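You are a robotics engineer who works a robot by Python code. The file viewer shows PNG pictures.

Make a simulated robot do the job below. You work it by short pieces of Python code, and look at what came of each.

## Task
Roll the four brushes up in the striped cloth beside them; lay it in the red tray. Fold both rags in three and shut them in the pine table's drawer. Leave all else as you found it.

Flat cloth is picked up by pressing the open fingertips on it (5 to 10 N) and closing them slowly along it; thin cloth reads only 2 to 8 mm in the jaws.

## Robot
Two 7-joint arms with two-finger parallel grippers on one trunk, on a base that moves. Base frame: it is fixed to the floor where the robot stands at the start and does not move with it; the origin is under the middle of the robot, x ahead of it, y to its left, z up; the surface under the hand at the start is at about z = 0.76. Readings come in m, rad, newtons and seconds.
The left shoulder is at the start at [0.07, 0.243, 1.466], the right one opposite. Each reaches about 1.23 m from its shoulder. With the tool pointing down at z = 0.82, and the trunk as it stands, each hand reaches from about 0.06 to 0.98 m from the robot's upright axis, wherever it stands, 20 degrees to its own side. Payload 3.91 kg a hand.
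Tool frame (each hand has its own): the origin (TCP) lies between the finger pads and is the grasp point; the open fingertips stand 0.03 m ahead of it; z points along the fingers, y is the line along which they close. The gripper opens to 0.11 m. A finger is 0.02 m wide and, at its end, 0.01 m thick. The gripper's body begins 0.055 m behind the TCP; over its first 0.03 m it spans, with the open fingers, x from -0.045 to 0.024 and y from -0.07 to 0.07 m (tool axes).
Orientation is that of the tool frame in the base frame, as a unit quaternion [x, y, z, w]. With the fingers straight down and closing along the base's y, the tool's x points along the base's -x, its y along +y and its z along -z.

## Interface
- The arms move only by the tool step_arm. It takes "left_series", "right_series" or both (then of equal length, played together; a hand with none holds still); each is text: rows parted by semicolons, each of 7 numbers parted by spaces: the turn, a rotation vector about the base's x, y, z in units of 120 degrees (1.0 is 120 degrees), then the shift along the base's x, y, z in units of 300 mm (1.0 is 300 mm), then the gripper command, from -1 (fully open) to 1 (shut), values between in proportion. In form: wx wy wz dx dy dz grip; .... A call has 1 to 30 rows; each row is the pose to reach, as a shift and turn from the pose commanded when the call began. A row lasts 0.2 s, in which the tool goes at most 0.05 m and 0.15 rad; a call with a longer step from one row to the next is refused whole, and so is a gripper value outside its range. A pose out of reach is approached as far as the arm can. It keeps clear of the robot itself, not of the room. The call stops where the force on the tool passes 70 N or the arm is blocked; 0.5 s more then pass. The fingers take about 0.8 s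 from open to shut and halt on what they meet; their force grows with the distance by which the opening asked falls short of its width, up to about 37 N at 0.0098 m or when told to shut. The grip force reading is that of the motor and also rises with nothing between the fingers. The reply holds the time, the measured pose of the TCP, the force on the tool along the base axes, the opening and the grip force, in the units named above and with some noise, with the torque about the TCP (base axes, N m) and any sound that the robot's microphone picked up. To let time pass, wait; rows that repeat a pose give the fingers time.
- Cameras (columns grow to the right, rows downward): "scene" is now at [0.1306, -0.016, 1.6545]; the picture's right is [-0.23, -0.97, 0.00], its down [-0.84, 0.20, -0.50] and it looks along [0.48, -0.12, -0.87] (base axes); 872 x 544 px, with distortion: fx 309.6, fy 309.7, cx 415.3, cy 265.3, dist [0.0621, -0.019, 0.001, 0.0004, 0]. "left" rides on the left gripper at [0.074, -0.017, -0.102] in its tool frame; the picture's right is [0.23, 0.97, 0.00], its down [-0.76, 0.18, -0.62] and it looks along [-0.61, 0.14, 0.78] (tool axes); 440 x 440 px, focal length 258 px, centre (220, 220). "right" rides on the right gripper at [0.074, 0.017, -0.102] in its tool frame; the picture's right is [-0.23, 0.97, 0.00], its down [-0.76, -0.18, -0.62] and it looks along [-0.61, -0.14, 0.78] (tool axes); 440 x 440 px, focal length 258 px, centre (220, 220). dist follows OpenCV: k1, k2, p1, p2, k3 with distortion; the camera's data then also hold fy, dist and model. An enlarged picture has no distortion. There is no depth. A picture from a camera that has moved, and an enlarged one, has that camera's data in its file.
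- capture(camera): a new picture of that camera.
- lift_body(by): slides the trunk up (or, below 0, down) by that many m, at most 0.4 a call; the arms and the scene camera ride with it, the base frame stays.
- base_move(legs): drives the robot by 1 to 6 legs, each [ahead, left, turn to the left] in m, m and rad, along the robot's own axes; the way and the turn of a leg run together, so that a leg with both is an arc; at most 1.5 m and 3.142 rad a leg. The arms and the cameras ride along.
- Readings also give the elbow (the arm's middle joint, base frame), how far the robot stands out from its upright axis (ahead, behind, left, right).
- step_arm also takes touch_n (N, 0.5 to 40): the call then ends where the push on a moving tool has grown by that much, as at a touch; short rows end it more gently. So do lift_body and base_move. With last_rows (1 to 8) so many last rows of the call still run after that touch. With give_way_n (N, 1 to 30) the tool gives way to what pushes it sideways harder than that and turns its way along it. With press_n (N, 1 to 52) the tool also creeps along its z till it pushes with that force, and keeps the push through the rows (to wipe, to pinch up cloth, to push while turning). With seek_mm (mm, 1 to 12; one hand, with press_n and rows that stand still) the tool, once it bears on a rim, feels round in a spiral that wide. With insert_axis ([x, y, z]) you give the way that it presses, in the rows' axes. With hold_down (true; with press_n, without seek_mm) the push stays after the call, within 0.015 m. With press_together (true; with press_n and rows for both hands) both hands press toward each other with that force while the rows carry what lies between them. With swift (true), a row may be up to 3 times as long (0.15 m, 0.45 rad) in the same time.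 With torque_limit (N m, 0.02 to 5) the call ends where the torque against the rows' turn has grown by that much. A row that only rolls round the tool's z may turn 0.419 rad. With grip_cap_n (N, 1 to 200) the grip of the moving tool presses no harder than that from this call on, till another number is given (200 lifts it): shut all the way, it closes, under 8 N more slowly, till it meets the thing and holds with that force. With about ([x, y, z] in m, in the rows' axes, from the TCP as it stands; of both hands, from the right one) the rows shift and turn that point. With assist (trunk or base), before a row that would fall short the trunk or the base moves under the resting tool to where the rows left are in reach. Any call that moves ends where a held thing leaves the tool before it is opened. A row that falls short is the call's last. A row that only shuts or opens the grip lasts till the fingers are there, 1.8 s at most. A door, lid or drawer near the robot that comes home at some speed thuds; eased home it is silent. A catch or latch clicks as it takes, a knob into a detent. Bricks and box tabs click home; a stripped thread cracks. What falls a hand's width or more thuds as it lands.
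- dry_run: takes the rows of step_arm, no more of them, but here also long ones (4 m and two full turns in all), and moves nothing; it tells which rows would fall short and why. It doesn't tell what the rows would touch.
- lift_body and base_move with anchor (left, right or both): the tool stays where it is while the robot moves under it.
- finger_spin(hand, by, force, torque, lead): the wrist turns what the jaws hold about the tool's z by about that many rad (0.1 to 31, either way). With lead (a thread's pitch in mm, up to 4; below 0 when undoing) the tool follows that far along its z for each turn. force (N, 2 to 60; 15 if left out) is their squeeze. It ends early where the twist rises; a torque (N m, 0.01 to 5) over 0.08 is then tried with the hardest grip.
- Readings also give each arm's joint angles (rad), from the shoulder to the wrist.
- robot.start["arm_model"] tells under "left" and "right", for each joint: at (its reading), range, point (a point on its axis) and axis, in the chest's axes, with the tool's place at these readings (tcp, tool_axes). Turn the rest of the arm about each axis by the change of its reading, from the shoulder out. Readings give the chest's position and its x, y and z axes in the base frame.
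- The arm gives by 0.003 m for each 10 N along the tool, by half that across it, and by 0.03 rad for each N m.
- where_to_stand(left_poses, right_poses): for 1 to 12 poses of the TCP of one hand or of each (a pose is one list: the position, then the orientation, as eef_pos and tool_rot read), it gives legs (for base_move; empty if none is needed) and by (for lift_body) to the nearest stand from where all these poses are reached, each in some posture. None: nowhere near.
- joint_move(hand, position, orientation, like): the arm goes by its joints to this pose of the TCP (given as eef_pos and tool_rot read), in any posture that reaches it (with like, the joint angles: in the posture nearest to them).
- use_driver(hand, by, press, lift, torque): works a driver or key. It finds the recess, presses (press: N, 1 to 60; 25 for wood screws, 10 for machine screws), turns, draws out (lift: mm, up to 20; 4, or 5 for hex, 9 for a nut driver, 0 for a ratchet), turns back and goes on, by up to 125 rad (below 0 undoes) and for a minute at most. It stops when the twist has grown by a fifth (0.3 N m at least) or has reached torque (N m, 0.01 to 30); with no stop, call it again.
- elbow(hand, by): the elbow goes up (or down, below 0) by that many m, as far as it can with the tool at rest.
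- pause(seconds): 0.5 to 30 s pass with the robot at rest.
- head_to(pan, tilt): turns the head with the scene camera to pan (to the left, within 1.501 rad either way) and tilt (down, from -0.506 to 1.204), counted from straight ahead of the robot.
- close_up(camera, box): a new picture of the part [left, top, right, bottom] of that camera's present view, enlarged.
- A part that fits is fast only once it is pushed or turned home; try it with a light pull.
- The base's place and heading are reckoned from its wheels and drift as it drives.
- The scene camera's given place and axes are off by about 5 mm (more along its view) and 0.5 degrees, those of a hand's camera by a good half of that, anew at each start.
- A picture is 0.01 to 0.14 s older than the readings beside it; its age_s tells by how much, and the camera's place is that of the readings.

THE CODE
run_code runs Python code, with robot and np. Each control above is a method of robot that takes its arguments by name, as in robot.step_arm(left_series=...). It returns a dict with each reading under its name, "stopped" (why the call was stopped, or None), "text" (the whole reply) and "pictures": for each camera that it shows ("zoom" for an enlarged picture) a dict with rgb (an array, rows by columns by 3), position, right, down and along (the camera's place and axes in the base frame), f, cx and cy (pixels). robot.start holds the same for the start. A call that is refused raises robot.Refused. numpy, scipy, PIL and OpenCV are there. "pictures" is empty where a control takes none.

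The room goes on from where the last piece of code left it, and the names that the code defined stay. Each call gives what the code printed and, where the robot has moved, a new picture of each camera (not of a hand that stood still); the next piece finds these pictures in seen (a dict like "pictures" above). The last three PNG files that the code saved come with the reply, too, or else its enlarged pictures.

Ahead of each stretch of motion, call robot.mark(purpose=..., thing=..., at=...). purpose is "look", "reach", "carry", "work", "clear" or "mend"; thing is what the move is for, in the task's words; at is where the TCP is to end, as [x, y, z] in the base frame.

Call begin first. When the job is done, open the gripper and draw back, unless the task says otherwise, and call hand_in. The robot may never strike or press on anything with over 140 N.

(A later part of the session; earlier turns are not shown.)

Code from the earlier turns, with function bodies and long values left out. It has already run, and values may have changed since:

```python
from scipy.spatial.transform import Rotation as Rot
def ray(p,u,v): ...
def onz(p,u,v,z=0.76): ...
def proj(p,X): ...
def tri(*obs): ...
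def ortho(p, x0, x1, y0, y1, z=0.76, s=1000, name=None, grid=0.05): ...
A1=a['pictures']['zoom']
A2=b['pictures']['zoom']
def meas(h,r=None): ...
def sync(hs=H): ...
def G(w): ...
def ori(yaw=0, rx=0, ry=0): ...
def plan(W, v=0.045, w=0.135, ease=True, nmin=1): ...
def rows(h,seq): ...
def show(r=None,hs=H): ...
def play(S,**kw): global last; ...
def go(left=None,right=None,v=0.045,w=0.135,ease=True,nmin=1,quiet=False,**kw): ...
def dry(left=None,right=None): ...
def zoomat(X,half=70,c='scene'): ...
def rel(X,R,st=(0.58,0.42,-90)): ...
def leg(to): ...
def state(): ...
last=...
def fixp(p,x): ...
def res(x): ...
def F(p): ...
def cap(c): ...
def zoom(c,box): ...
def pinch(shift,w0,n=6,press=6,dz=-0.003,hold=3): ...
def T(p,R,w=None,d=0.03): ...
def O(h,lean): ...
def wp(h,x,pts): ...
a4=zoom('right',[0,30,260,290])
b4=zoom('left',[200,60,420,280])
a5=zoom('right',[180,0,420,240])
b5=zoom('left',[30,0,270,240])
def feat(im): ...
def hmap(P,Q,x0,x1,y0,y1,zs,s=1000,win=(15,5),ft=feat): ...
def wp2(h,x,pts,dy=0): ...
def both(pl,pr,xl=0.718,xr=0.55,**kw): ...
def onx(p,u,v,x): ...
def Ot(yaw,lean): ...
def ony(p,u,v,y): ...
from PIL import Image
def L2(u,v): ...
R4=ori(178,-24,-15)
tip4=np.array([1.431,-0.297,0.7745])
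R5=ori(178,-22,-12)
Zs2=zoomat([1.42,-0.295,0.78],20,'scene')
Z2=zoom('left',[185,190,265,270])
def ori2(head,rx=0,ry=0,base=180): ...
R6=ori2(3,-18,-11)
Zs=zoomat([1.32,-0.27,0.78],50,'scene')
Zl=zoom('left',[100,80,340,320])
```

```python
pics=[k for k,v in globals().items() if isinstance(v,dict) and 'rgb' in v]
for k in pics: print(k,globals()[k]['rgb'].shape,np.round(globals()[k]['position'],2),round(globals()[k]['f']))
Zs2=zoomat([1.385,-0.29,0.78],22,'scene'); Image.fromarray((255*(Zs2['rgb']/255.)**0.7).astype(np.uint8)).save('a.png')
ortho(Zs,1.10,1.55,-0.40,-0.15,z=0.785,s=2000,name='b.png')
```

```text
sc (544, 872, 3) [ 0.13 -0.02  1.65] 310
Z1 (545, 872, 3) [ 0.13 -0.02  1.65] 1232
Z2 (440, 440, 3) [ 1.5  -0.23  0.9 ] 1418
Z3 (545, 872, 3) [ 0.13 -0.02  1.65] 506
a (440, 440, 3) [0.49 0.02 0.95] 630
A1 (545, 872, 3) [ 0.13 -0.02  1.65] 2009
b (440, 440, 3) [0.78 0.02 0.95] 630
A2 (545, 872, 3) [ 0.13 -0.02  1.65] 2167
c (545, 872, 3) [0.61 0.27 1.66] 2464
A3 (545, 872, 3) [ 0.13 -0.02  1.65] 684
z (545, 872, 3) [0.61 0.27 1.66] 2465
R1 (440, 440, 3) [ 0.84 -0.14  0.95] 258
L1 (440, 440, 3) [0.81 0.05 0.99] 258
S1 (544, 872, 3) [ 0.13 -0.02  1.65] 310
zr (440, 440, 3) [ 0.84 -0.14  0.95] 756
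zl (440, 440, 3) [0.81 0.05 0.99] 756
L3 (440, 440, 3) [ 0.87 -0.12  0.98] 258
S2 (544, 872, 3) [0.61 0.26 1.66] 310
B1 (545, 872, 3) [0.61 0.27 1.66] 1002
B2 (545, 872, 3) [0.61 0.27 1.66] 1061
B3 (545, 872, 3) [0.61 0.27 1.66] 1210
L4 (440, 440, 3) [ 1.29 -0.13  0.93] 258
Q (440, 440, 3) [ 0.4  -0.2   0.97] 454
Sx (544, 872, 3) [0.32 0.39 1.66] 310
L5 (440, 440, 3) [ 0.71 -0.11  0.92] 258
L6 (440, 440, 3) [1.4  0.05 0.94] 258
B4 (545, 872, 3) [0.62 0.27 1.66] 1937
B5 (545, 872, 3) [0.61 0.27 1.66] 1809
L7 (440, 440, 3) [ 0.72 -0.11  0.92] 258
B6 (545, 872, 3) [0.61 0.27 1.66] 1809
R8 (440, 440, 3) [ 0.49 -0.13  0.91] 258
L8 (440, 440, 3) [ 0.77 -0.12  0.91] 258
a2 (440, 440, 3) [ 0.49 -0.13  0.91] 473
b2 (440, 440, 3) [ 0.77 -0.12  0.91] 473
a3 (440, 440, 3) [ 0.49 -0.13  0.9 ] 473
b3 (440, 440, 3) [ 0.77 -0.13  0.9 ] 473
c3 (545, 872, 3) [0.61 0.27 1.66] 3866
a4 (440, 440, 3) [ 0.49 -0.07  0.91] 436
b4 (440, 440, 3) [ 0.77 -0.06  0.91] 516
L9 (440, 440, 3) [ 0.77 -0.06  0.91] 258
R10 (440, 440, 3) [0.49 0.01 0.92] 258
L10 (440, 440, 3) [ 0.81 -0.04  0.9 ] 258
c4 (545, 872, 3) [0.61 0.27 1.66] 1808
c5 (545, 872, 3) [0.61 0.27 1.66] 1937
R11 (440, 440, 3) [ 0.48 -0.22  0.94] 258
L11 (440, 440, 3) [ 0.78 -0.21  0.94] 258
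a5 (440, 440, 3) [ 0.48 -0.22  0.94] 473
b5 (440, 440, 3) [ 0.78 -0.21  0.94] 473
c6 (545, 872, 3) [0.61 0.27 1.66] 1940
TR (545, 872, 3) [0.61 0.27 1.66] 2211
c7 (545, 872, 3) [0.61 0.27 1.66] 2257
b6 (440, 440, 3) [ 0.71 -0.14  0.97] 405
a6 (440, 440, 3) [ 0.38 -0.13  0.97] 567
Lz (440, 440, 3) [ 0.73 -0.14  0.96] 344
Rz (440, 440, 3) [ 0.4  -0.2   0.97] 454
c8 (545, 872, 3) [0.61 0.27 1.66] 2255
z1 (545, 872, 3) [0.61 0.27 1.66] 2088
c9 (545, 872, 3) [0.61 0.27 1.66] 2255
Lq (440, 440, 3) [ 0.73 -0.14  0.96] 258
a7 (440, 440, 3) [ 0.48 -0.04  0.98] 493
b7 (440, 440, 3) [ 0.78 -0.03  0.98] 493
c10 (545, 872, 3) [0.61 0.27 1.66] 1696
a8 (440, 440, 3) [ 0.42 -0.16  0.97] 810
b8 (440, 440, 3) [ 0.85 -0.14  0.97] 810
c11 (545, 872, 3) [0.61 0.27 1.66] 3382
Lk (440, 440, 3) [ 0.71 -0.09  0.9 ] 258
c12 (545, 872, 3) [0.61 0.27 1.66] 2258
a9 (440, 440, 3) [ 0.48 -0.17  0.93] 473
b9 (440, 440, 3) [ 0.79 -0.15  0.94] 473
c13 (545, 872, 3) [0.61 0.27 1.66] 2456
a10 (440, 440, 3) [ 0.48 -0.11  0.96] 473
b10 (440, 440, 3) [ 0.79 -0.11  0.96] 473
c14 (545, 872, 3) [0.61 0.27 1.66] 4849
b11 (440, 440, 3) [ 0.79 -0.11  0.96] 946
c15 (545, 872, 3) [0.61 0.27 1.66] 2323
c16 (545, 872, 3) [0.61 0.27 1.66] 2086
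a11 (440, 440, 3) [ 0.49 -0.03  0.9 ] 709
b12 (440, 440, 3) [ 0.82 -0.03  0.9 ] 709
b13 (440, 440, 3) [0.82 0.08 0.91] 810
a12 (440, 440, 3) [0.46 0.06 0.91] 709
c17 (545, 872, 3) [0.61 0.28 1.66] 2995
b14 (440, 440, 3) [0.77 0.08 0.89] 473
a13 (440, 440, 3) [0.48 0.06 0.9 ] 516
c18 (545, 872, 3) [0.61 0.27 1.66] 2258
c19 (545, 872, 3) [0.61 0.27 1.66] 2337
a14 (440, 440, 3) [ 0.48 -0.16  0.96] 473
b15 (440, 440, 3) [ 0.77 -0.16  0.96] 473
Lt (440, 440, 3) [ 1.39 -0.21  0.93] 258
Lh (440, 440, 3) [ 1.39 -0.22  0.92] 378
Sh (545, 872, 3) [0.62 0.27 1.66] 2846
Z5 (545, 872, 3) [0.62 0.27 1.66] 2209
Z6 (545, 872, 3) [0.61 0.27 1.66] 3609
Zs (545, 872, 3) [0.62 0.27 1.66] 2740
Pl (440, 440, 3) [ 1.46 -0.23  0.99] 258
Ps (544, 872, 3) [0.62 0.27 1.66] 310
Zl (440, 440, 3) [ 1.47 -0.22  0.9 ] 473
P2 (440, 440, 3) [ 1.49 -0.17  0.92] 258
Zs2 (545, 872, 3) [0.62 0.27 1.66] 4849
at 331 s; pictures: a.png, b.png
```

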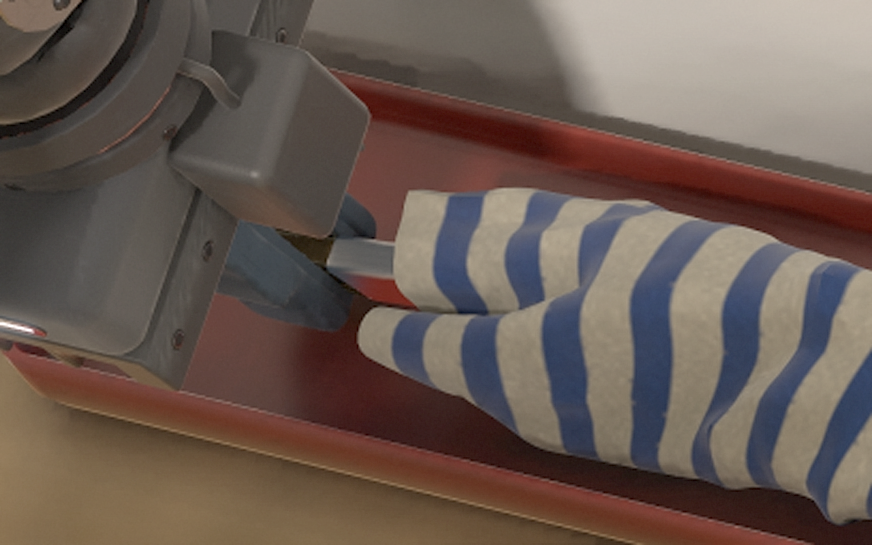

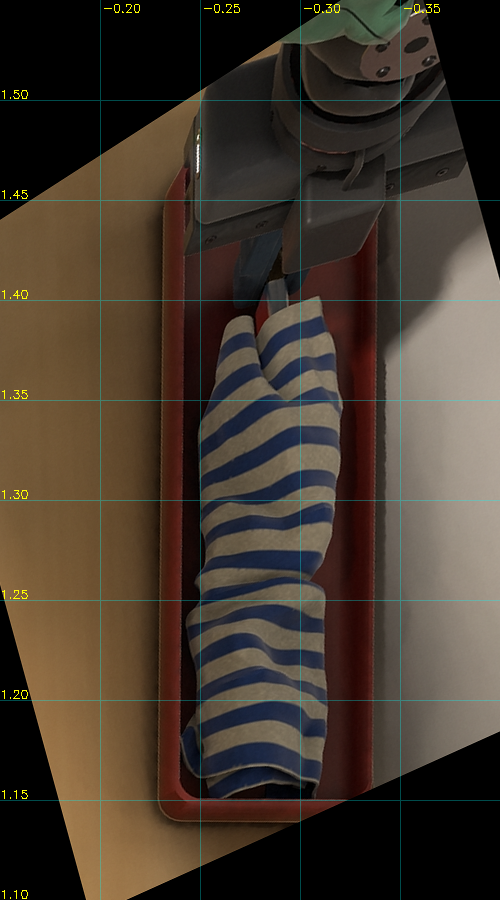

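```python
Image.fromarray(A1['rgb']).save('a.png'); Image.fromarray(A2['rgb']).save('b.png')
im=np.hstack([a5['rgb'],b5['rgb']]); im2=np.hstack([a4['rgb'],b4['rgb']]); Image.fromarray(np.vstack([im,im2])).save('c.png')
```

```text
at 331 s; pictures: a.png, b.png, c.png
```

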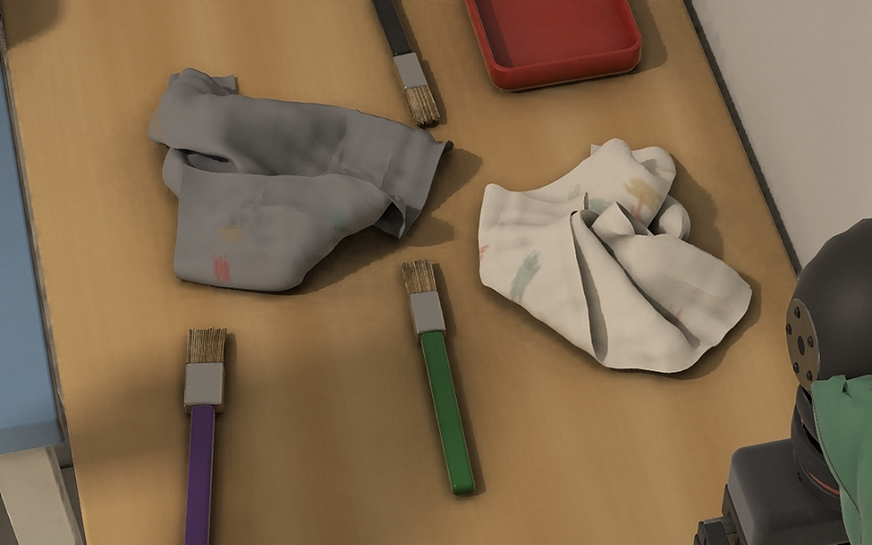

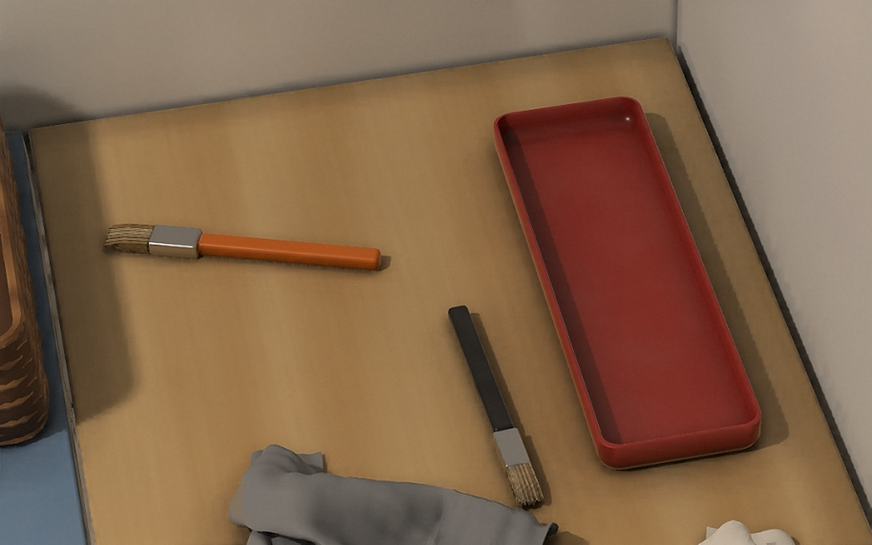

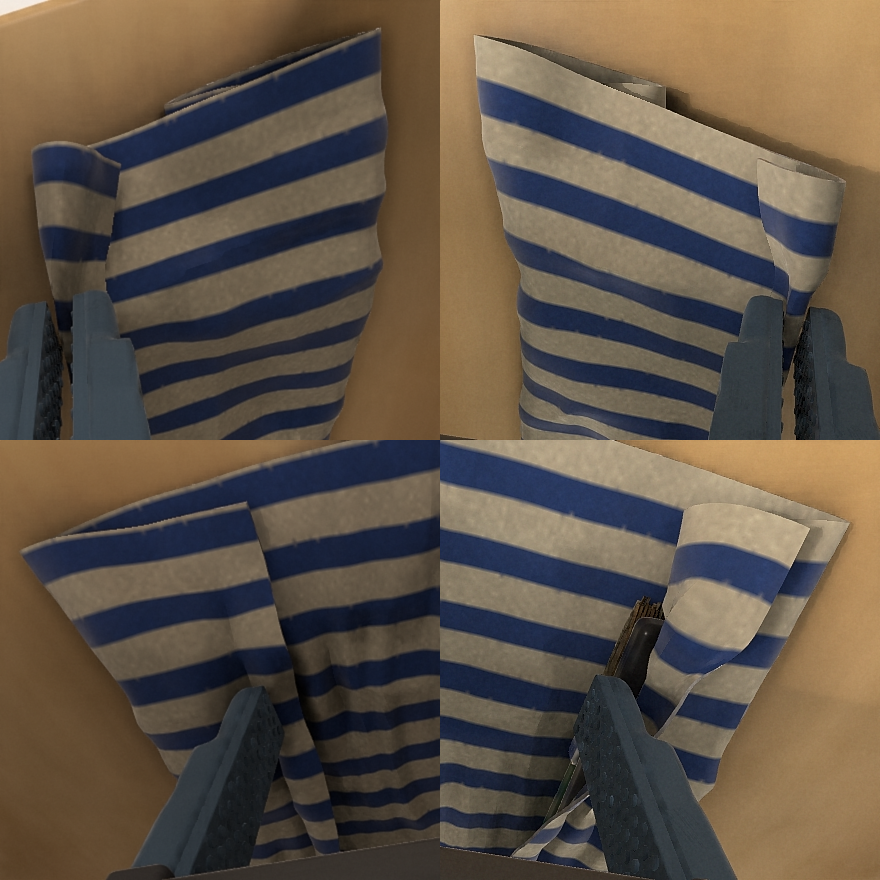

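```python
R7=ori2(-1,-26,-15.5)
robot.mark(purpose='mend',thing='green brush: back into the roll',at=list(T([1.408,-0.288,0.776],R7)[0]))
go(left=[T([1.431,-0.288,0.776],R7,0.0),T([1.408,-0.288,0.776],R7,0.0)],v=0.007,w=0.05,touch_n=5); state()
print(last['text'])
Zs=zoomat([1.32,-0.27,0.78],50,'scene'); Image.fromarray(Zs['rgb']).save('a.png')
Zl=zoom('left',[100,80,340,320]); Image.fromarray(Zl['rgb']).resize((880,880),Image.BICUBIC).save('b.png')
```

```text
t 333.6 stopped: None
  left [ 1.4008 -0.2751  0.8018] z [ 0.254 -0.431 -0.866] y [-0.021 -0.897  0.441] F [1.2, 0.1, 0.9] w 0.0083 gf 36.5
  robot x, y, heading [0.587, 0.3854, -1.552]
  left_elbow [1.286, 0.263, 1.18]
  right_elbow [0.214, 0.283, 0.941]
  stands out [0.7, 0.27, 0.87, 0.45]
  trunk travel left (down, up) [-0.911, 0.029]
time_s: 333.6
left_eef_pos: [1.4008, -0.2751, 0.8018]
left_tool_rot: [0.966, 0.019, 0.127, 0.226]
left_contact_force: [1.2, 0.1, 0.9]
left_torque: [0.01, 0.04, 0.01]
left_grip_width: 0.0083
left_grasp_force: 36.5
left_joint angles: [0.101, 1.03, -0.41, 1.283, 0.749, -0.726, -1.391]
left_elbow: [1.286, 0.263, 1.18]
right_eef_pos: [0.4306, -0.1588, 0.8674]
right_tool_rot: [0.26, 0.966, 0.004, 0.001]
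right_contact_force: [0.2, 0.0, 0.2]
right_torque: [-0.01, 0.03, 0.01]
right_grip_width: 0.0293
right_grasp_force: 0.0
right_joint angles: [-0.016, 0.269, -0.358, 2.004, 0.267, -1.88, -0.572]
right_elbow: [0.214, 0.283, 0.941]
left joints allow a turn about the tool's z of: [1.92, -6.283]
trunk travel left (down, up): [-0.911, 0.029]
robot x, y, heading: [0.587, 0.3854, -1.552]
stands out: [0.7, 0.27, 0.87, 0.45]
chest position: [0.5912, 0.3775, 1.466]
chest axes: [[0.0162, -0.9999, -0.0052], [0.9999, 0.0162, -0.0037], [0.0038, -0.0051, 1.0]]
head pan, tilt: [0.251, 1.042]
stops so far: 1
at 334 s; pictures: scene, left, a.png, b.png
```

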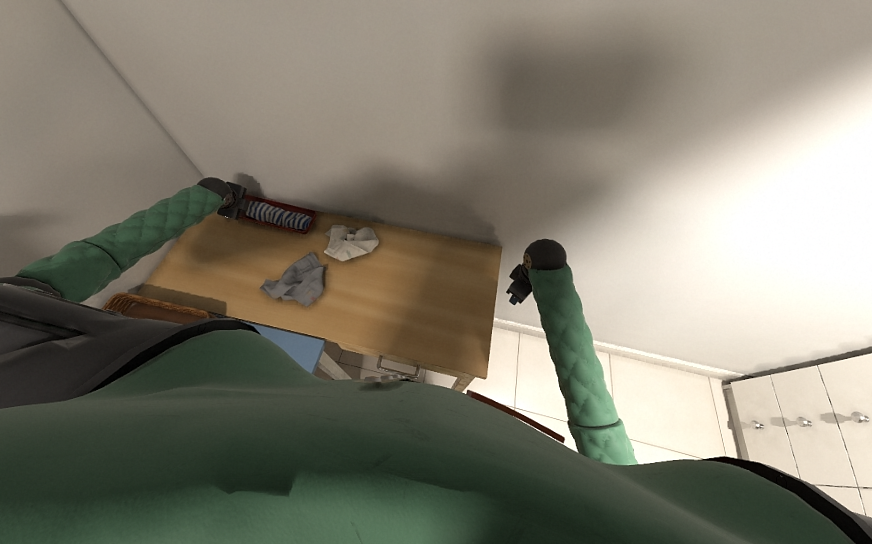

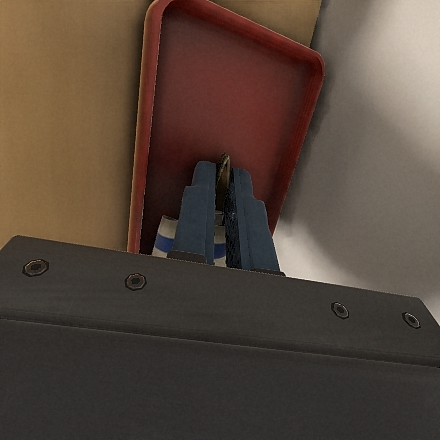

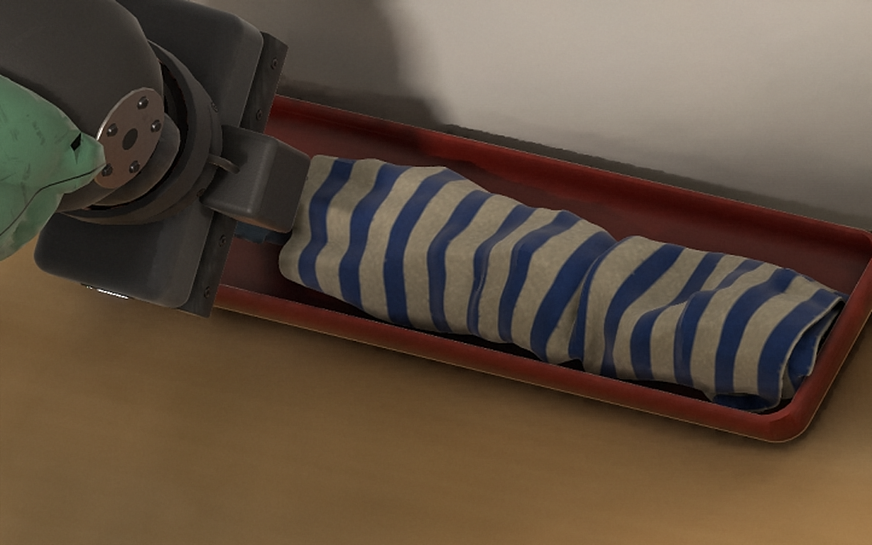

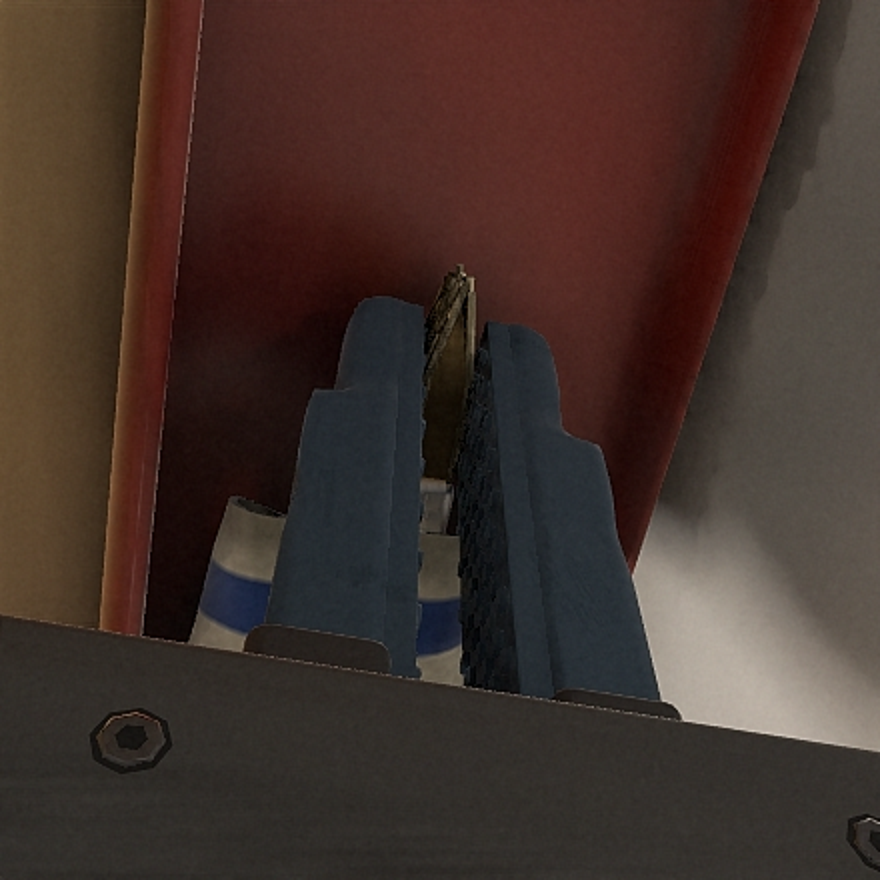

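```python
R8_=ori2(0,-18,-6)
robot.mark(purpose='mend',thing='green brush: back into the roll',at=list(T([1.447,-0.288,0.772],R8_)[0]))
go(left=[T([1.4085,-0.288,0.7765],R7,0.022)],nmin=2,quiet=True)
go(left=[T([1.450,-0.288,0.773],R8_,0.022)],v=0.018,w=0.07,touch_n=5); state()
Zs=zoomat([1.32,-0.27,0.78],50,'scene'); Image.fromarray(Zs['rgb']).save('a.png')
Zl=zoom('left',[100,80,340,320]); Image.fromarray((255*(Zl['rgb']/255.)**0.7).astype(np.uint8)).resize((880,880),Image.BICUBIC).save('b.png')
```

```text
t 337.7 stopped: None
  left [ 1.4474 -0.2788  0.8017] z [ 0.098 -0.313 -0.945] y [-0.008 -0.949  0.314] F [0.1, -0.1, 0.3] w 0.0222 gf 0.2
  robot x, y, heading [0.587, 0.3854, -1.552]
  left_elbow [1.283, 0.224, 1.186]
  right_elbow [0.213, 0.283, 0.941]
  stands out [0.71, 0.27, 0.94, 0.45]
  trunk travel left (down, up) [-0.911, 0.029]
at 338 s; pictures: scene, left, a.png, b.png
```

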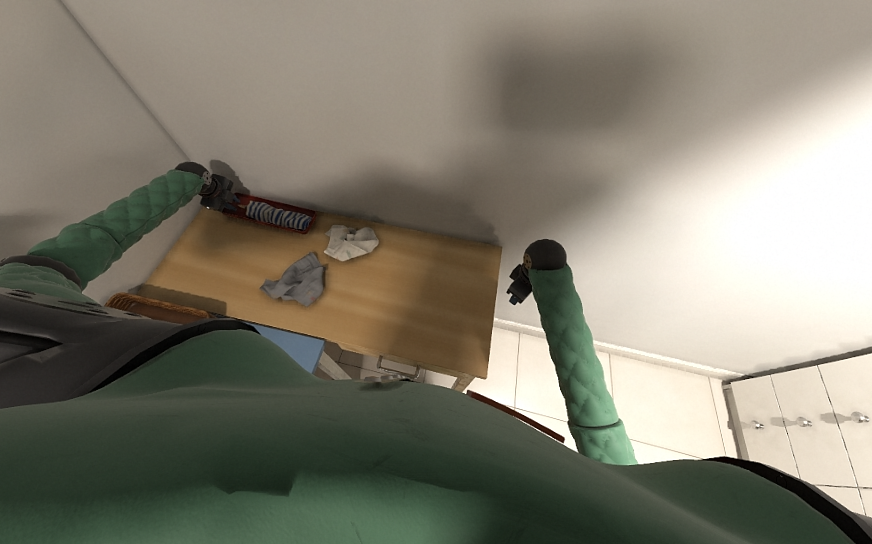

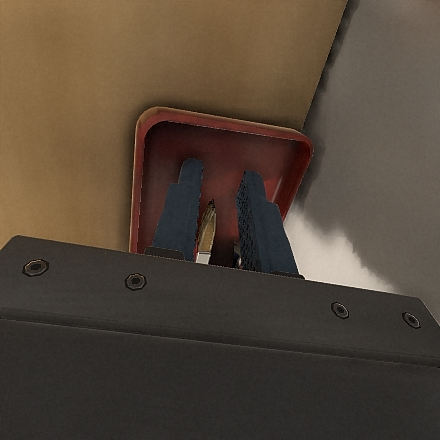

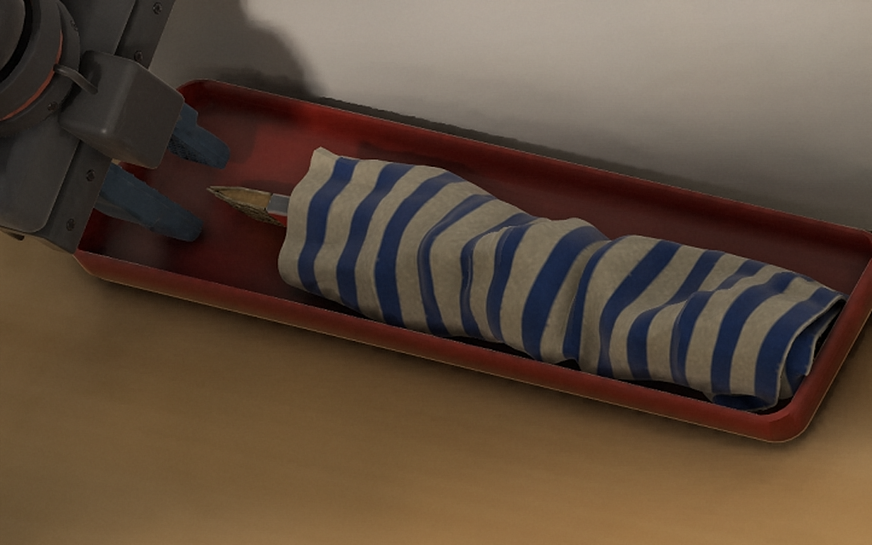

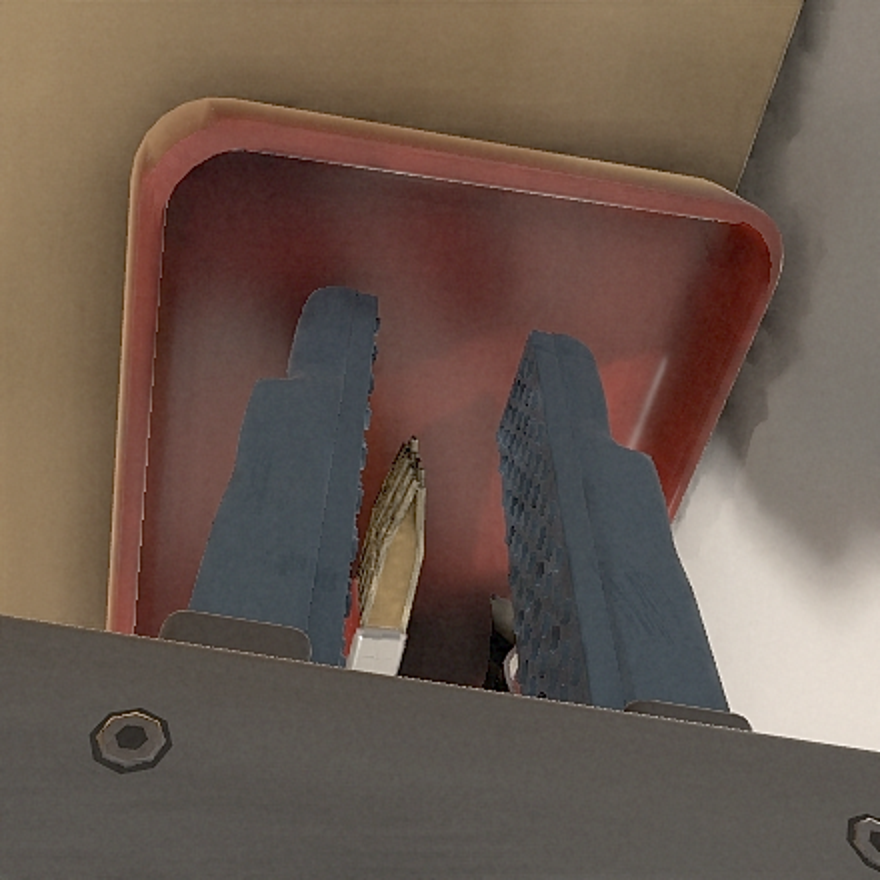

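```python
R9=ori2(0,-14,-3)
robot.mark(purpose='look',thing='mouth of the roll',at=list(T([1.435,-0.278,0.815],R9)[0]))
go(left=[T([1.435,-0.278,0.815],R9,0.065)],v=0.02); state()
Zl=zoom('left',[140,130,300,290]); Image.fromarray((255*(Zl['rgb']/255.)**0.6).astype(np.uint8)).resize((880,880),Image.BICUBIC).save('b.png')
```

```text
t 338.8 stopped: None
  left [ 1.4339 -0.271   0.845 ] z [ 0.054 -0.244 -0.968] y [-0.003 -0.97   0.244] F [0.5, -0.3, 0.0] w 0.065 gf 0.0
  robot x, y, heading [0.587, 0.3854, -1.552]
  left_elbow [1.3, 0.233, 1.213]
  right_elbow [0.213, 0.283, 0.941]
  stands out [0.72, 0.27, 0.93, 0.45]
  trunk travel left (down, up) [-0.911, 0.029]
at 339 s; pictures: scene, left, b.png
```

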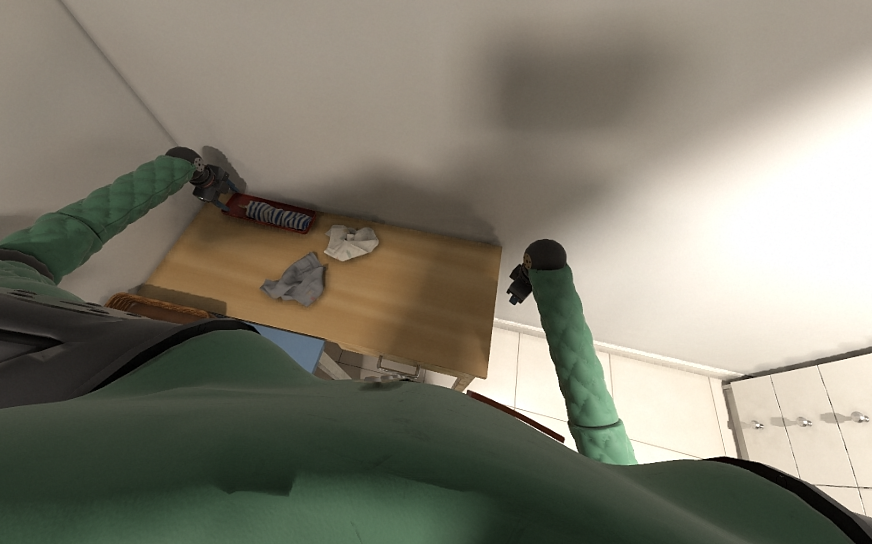

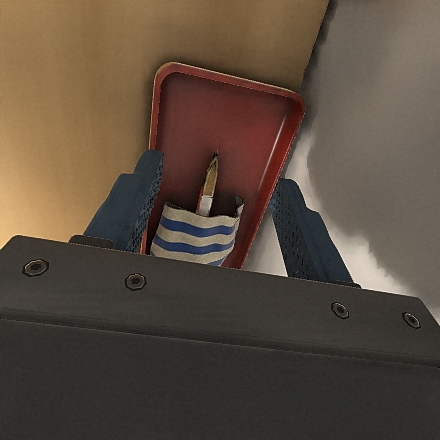

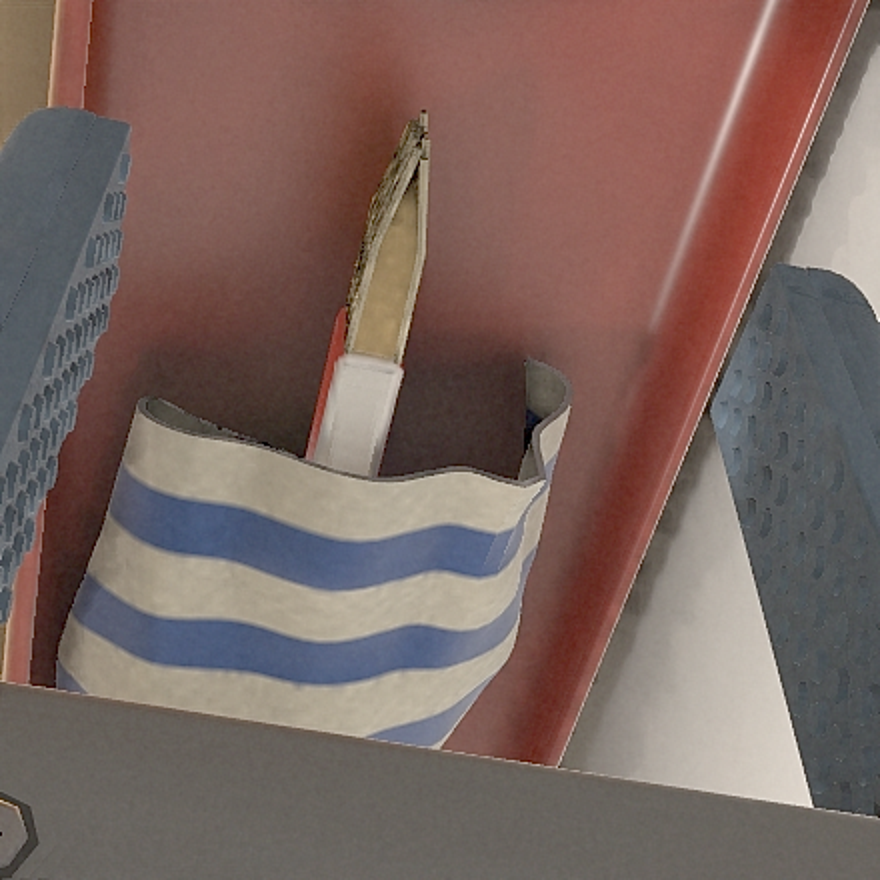

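```python
Zs=zoomat([1.40,-0.285,0.78],25,'scene'); Image.fromarray((255*(Zs['rgb']/255.)**0.7).astype(np.uint8)).save('a.png')
print('tip top',onz(Zl,425/2,150/2,0.783),'tip bottom',onz(Zl,422/2,115/2,0.765))
print('ferrule top',onz(Zl,373/2,360/2,0.783),'cloth top edge',onz(Zl,345/2,473/2,0.786))
print('bottom layer edge',onz(Zl,165/2,402/2,0.768),onz(Zl,275/2,448/2,0.768))
print('tail corner',onz(Zl,527/2,360/2,0.765))
```

```text
tip top [ 1.4357 -0.2846  0.783 ] tip bottom [ 1.4332 -0.2893  0.765 ]
ferrule top [ 1.4048 -0.2841  0.783 ] cloth top edge [ 1.3878 -0.2828  0.786 ]
bottom layer edge [ 1.3864 -0.2595  0.768 ] [ 1.3789 -0.2771  0.768 ]
tail corner [ 1.3957 -0.3153  0.765 ]
at 339 s; pictures: a.png
```

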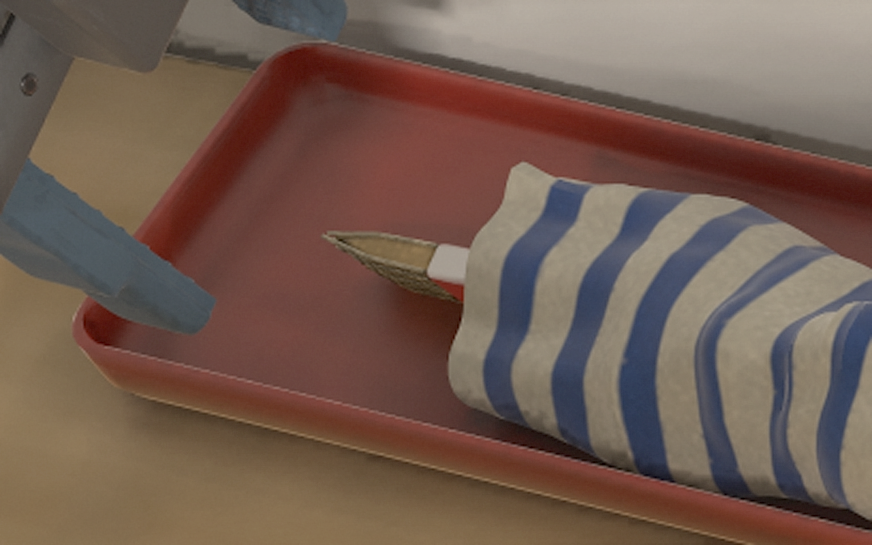

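```python
Ra=ori2(0,-16,-3)
robot.mark(purpose='mend',thing='green brush: back into the roll',at=list(T([1.402,-0.286,0.783],ori2(0,-42,-7))[0]))
go(left=[T([1.433,-0.2855,0.79],Ra,0.024),T([1.433,-0.2865,0.7725],Ra,0.022)],v=0.015,touch_n=5)
go(left=[(None,None,0.0)],nmin=1)
go(left=[T([1.438,-0.287,0.783],ori2(0,-28,-7),0.0),T([1.420,-0.288,0.784],ori2(0,-42,-7),0.0),T([1.402,-0.288,0.782],ori2(0,-44,-6.5),0.0)],v=0.008,w=0.09,touch_n=5); state()
Zs=zoomat([1.32,-0.27,0.78],50,'scene'); Image.fromarray(Zs['rgb']).save('a.png')
Zl=zoom('left',[100,80,340,320]); Image.fromarray((255*(Zl['rgb']/255.)**0.7).astype(np.uint8)).resize((880,880),Image.BICUBIC).save('b.png')
```

```text
t 340.9 stopped: None
  left [ 1.4315 -0.2786  0.802 ] z [ 0.048 -0.275 -0.96 ] y [-0.005 -0.961  0.275] F [0.5, 0.0, 0.1] w 0.023 gf 0.0
t 341.7 stopped: None
  left [ 1.4316 -0.2782  0.8022] z [ 0.046 -0.273 -0.961] y [-0.004 -0.962  0.273] F [0.4, 0.0, -0.2] w 0.0053 gf 36.9
t 344.5 stopped: None
  left [ 1.3997 -0.2671  0.8041] z [ 0.112 -0.689 -0.716] y [-0.006 -0.721  0.693] F [1.2, 0.2, 0.3] w 0.0053 gf 36.6
  robot x, y, heading [0.587, 0.3854, -1.552]
  left_elbow [1.282, 0.307, 1.169]
  right_elbow [0.214, 0.2829, 0.941]
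  stands out [0.7, 0.27, 0.89, 0.45]
  trunk travel left (down, up) [-0.911, 0.029]
at 345 s; pictures: scene, left, a.png, b.png
```

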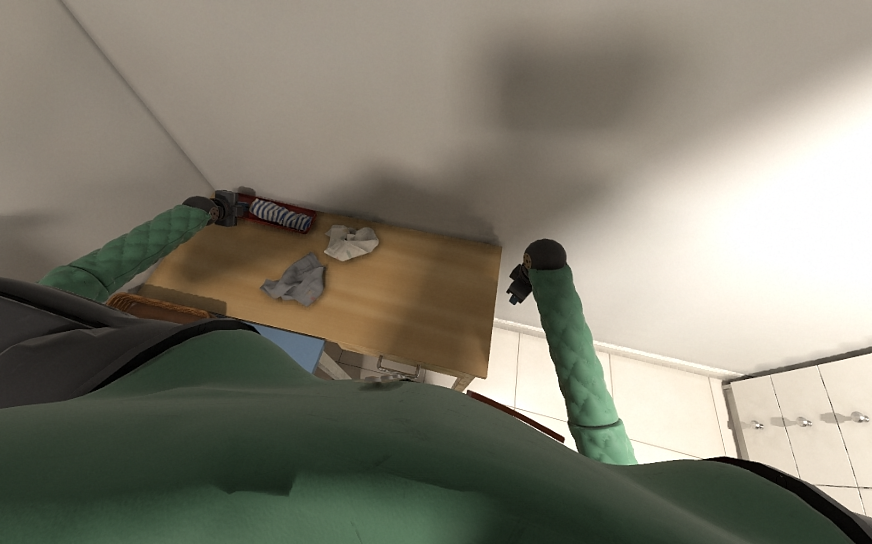

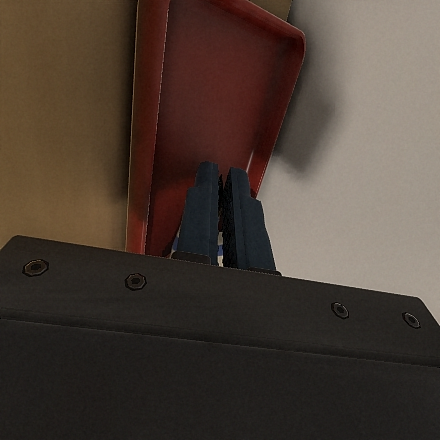

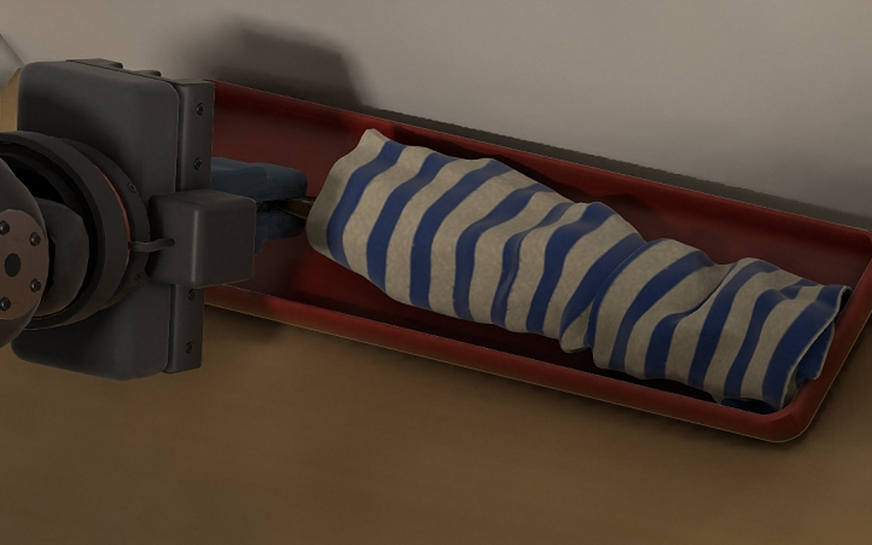

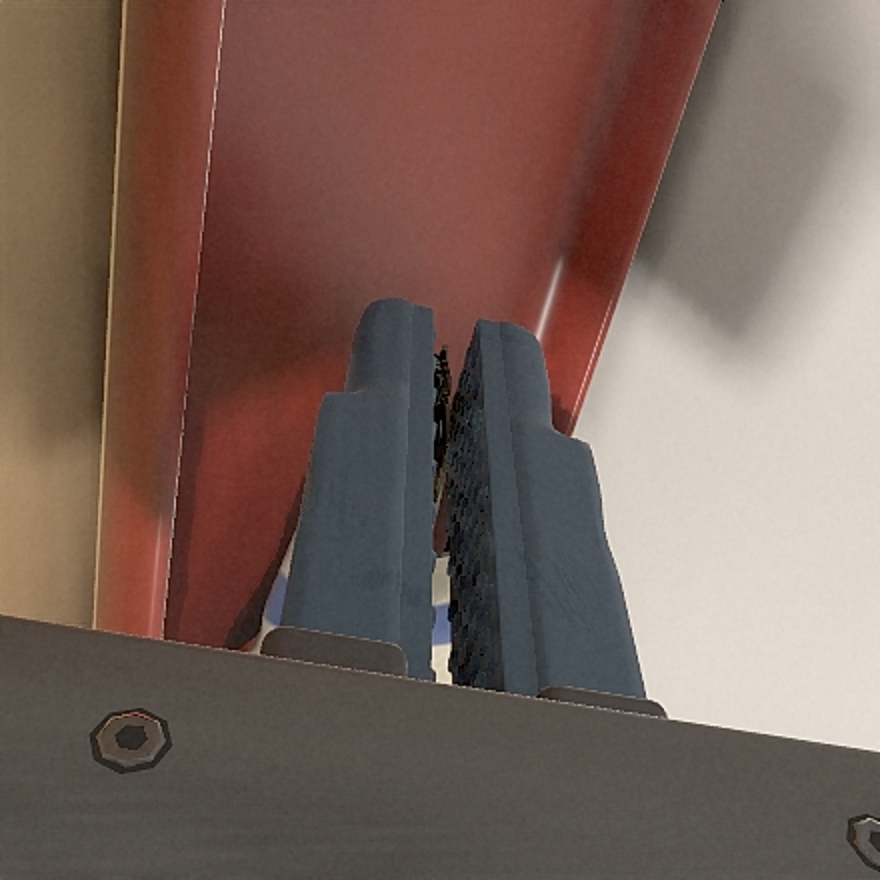

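```python
robot.mark(purpose='mend',thing='green brush: back into the roll',at=list(T([1.432,-0.286,0.775],ori2(0,-22,-3))[0]))
go(left=[T([1.398,-0.286,0.777],ori2(0,-42,-5),0.0)],v=0.006,w=0.05,touch_n=5,quiet=True)
go(left=[T([1.3985,-0.286,0.781],ori2(0,-42,-5),0.016)],nmin=3,quiet=True)
go(left=[T([1.418,-0.286,0.781],ori2(0,-38,-4),0.018),T([1.436,-0.285,0.780],ori2(0,-20,-3),0.03)],v=0.015,w=0.12,touch_n=5); state()
Zs=zoomat([1.32,-0.27,0.78],50,'scene'); Image.fromarray(Zs['rgb']).save('a.png')
Zl=zoom('left',[100,80,340,320]); Image.fromarray((255*(Zl['rgb']/255.)**0.7).astype(np.uint8)).resize((880,880),Image.BICUBIC).save('b.png')
```

```text
t 348.9 stopped: None
  left [ 1.4348 -0.2745  0.8087] z [ 0.048 -0.34  -0.939] y [-0.004 -0.94   0.341] F [0.3, 0.0, 0.1] w 0.0305 gf 0.1
  robot x, y, heading [0.587, 0.3854, -1.552]
  left_elbow [1.293, 0.234, 1.199]
  right_elbow [0.213, 0.283, 0.941]
  stands out [0.71, 0.27, 0.93, 0.45]
  trunk travel left (down, up) [-0.911, 0.029]
at 349 s; pictures: scene, left, a.png, b.png
```

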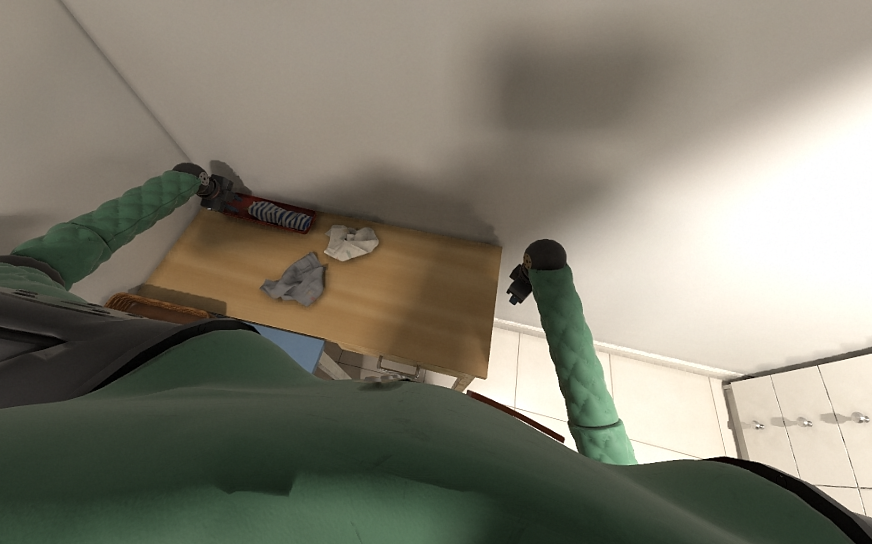

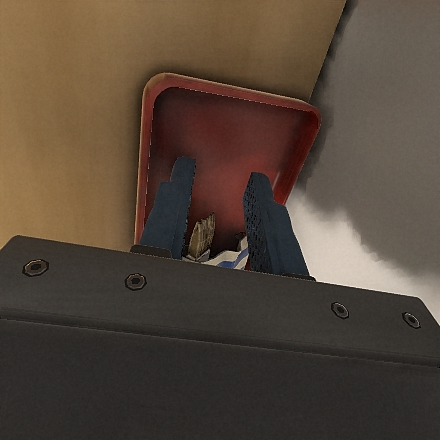

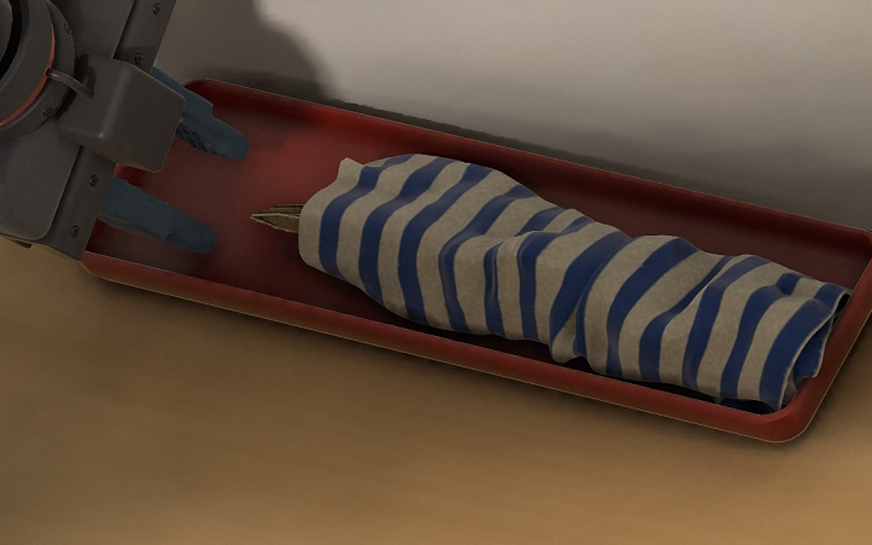

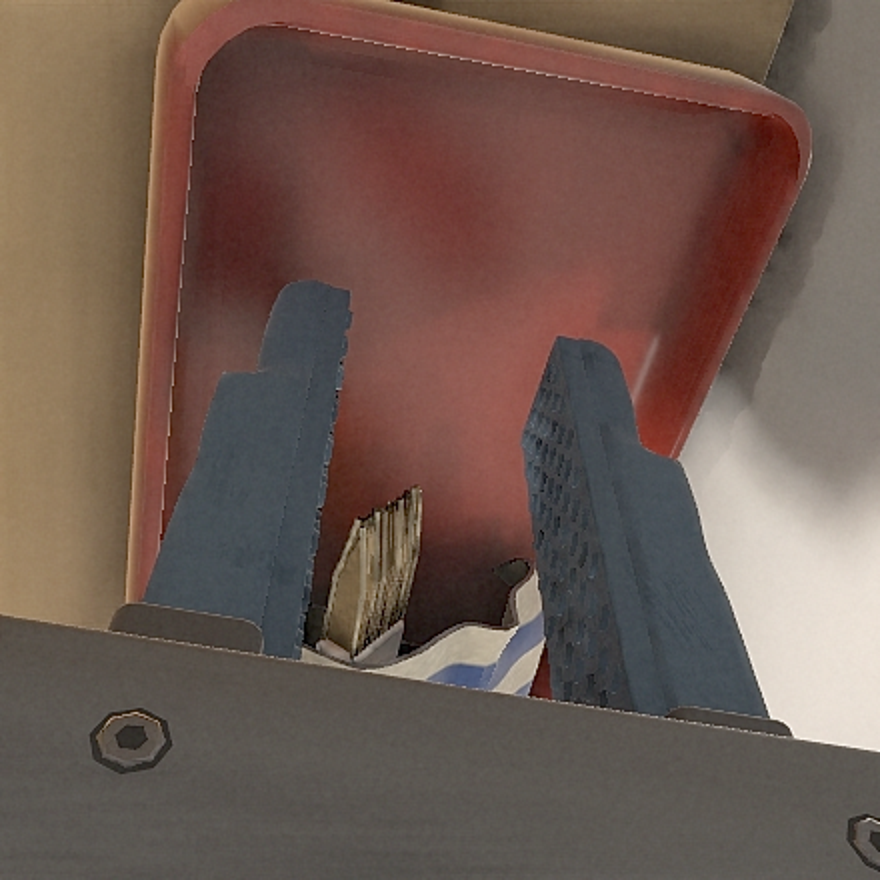

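```python
print(tri((Zl,360/2,520/2),(Zs,252,216)), onz(Zl,418/2,488/2,0.768))
Rb=ori2(0,-17,3)
robot.mark(purpose='mend',thing='green brush: push its tip into the roll',at=list(T([1.385,-0.286,0.771],Rb)[0]))
go(left=[T([1.424,-0.286,0.7715],Rb,0.0)],v=0.005,nmin=4,quiet=True)
go(left=[T([1.386,-0.286,0.7715],ori2(0,-17,8),0.0)],v=0.006,touch_n=4); state()
Zs=zoomat([1.32,-0.27,0.78],50,'scene'); Image.fromarray(Zs['rgb']).save('a.png')
```

```text
(array([ 1.407 , -0.2771,  0.782 ]), [0.0011548312194041047, 0.001154831219404153]) [ 1.4035 -0.2924  0.768 ]
t 352.0 stopped: None
  left [ 1.3905 -0.2772  0.8009] z [-0.142 -0.288 -0.947] y [-0.003 -0.957  0.292] F [1.9, -0.3, 0.2] w 0.0 gf 29.1
  robot x, y, heading [0.587, 0.3854, -1.552]
  left_elbow [1.282, 0.225, 1.184]
  right_elbow [0.213, 0.283, 0.941]
  stands out [0.71, 0.27, 0.91, 0.45]
  trunk travel left (down, up) [-0.911, 0.029]
at 352 s; pictures: scene, left, a.png
```

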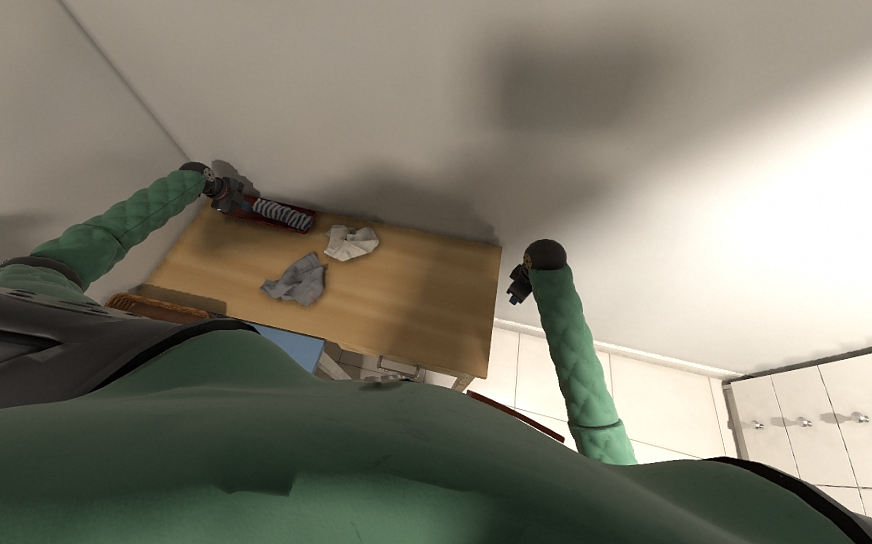

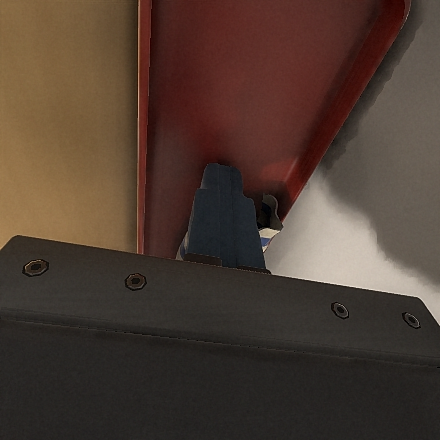

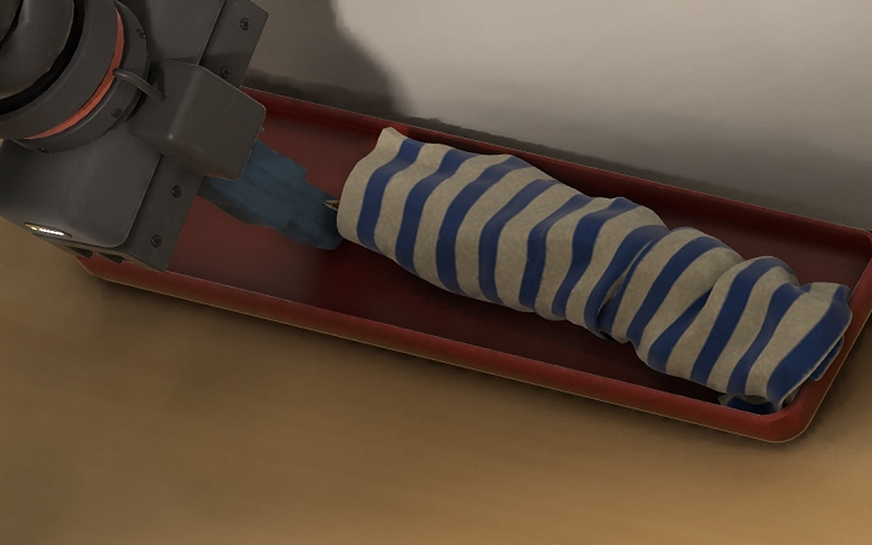

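```python
robot.mark(purpose='clear',thing='roll in the red tray',at=list(T([1.42,-0.27,0.82],ori2(0,-14,-2))[0]))
go(left=[T([1.405,-0.286,0.7715],ori2(0,-17,6),0.0)],v=0.005,quiet=True)
go(left=[T([1.42,-0.284,0.785],ori2(0,-16,2),0.0),T([1.42,-0.272,0.825],ori2(0,-14,-2),0.06)],v=0.02); state()
Zs=zoomat([1.32,-0.27,0.78],50,'scene'); Image.fromarray(Zs['rgb']).save('a.png')
Zl=zoom('left',[140,130,300,290]); Image.fromarray((255*(Zl['rgb']/255.)**0.6).astype(np.uint8)).resize((880,880),Image.BICUBIC).save('b.png')
```

```text
t 354.7 stopped: None
  left [ 1.419  -0.2644  0.8543] z [ 0.028 -0.244 -0.969] y [-0.001 -0.97   0.244] F [-0.1, 0.2, -0.1] w 0.0597 gf 0.1
  robot x, y, heading [0.587, 0.3854, -1.552]
  left_elbow [1.311, 0.242, 1.23]
  right_elbow [0.213, 0.283, 0.941]
  stands out [0.71, 0.27, 0.92, 0.45]
  trunk travel left (down, up) [-0.911, 0.029]
at 355 s; pictures: scene, left, a.png, b.png
```

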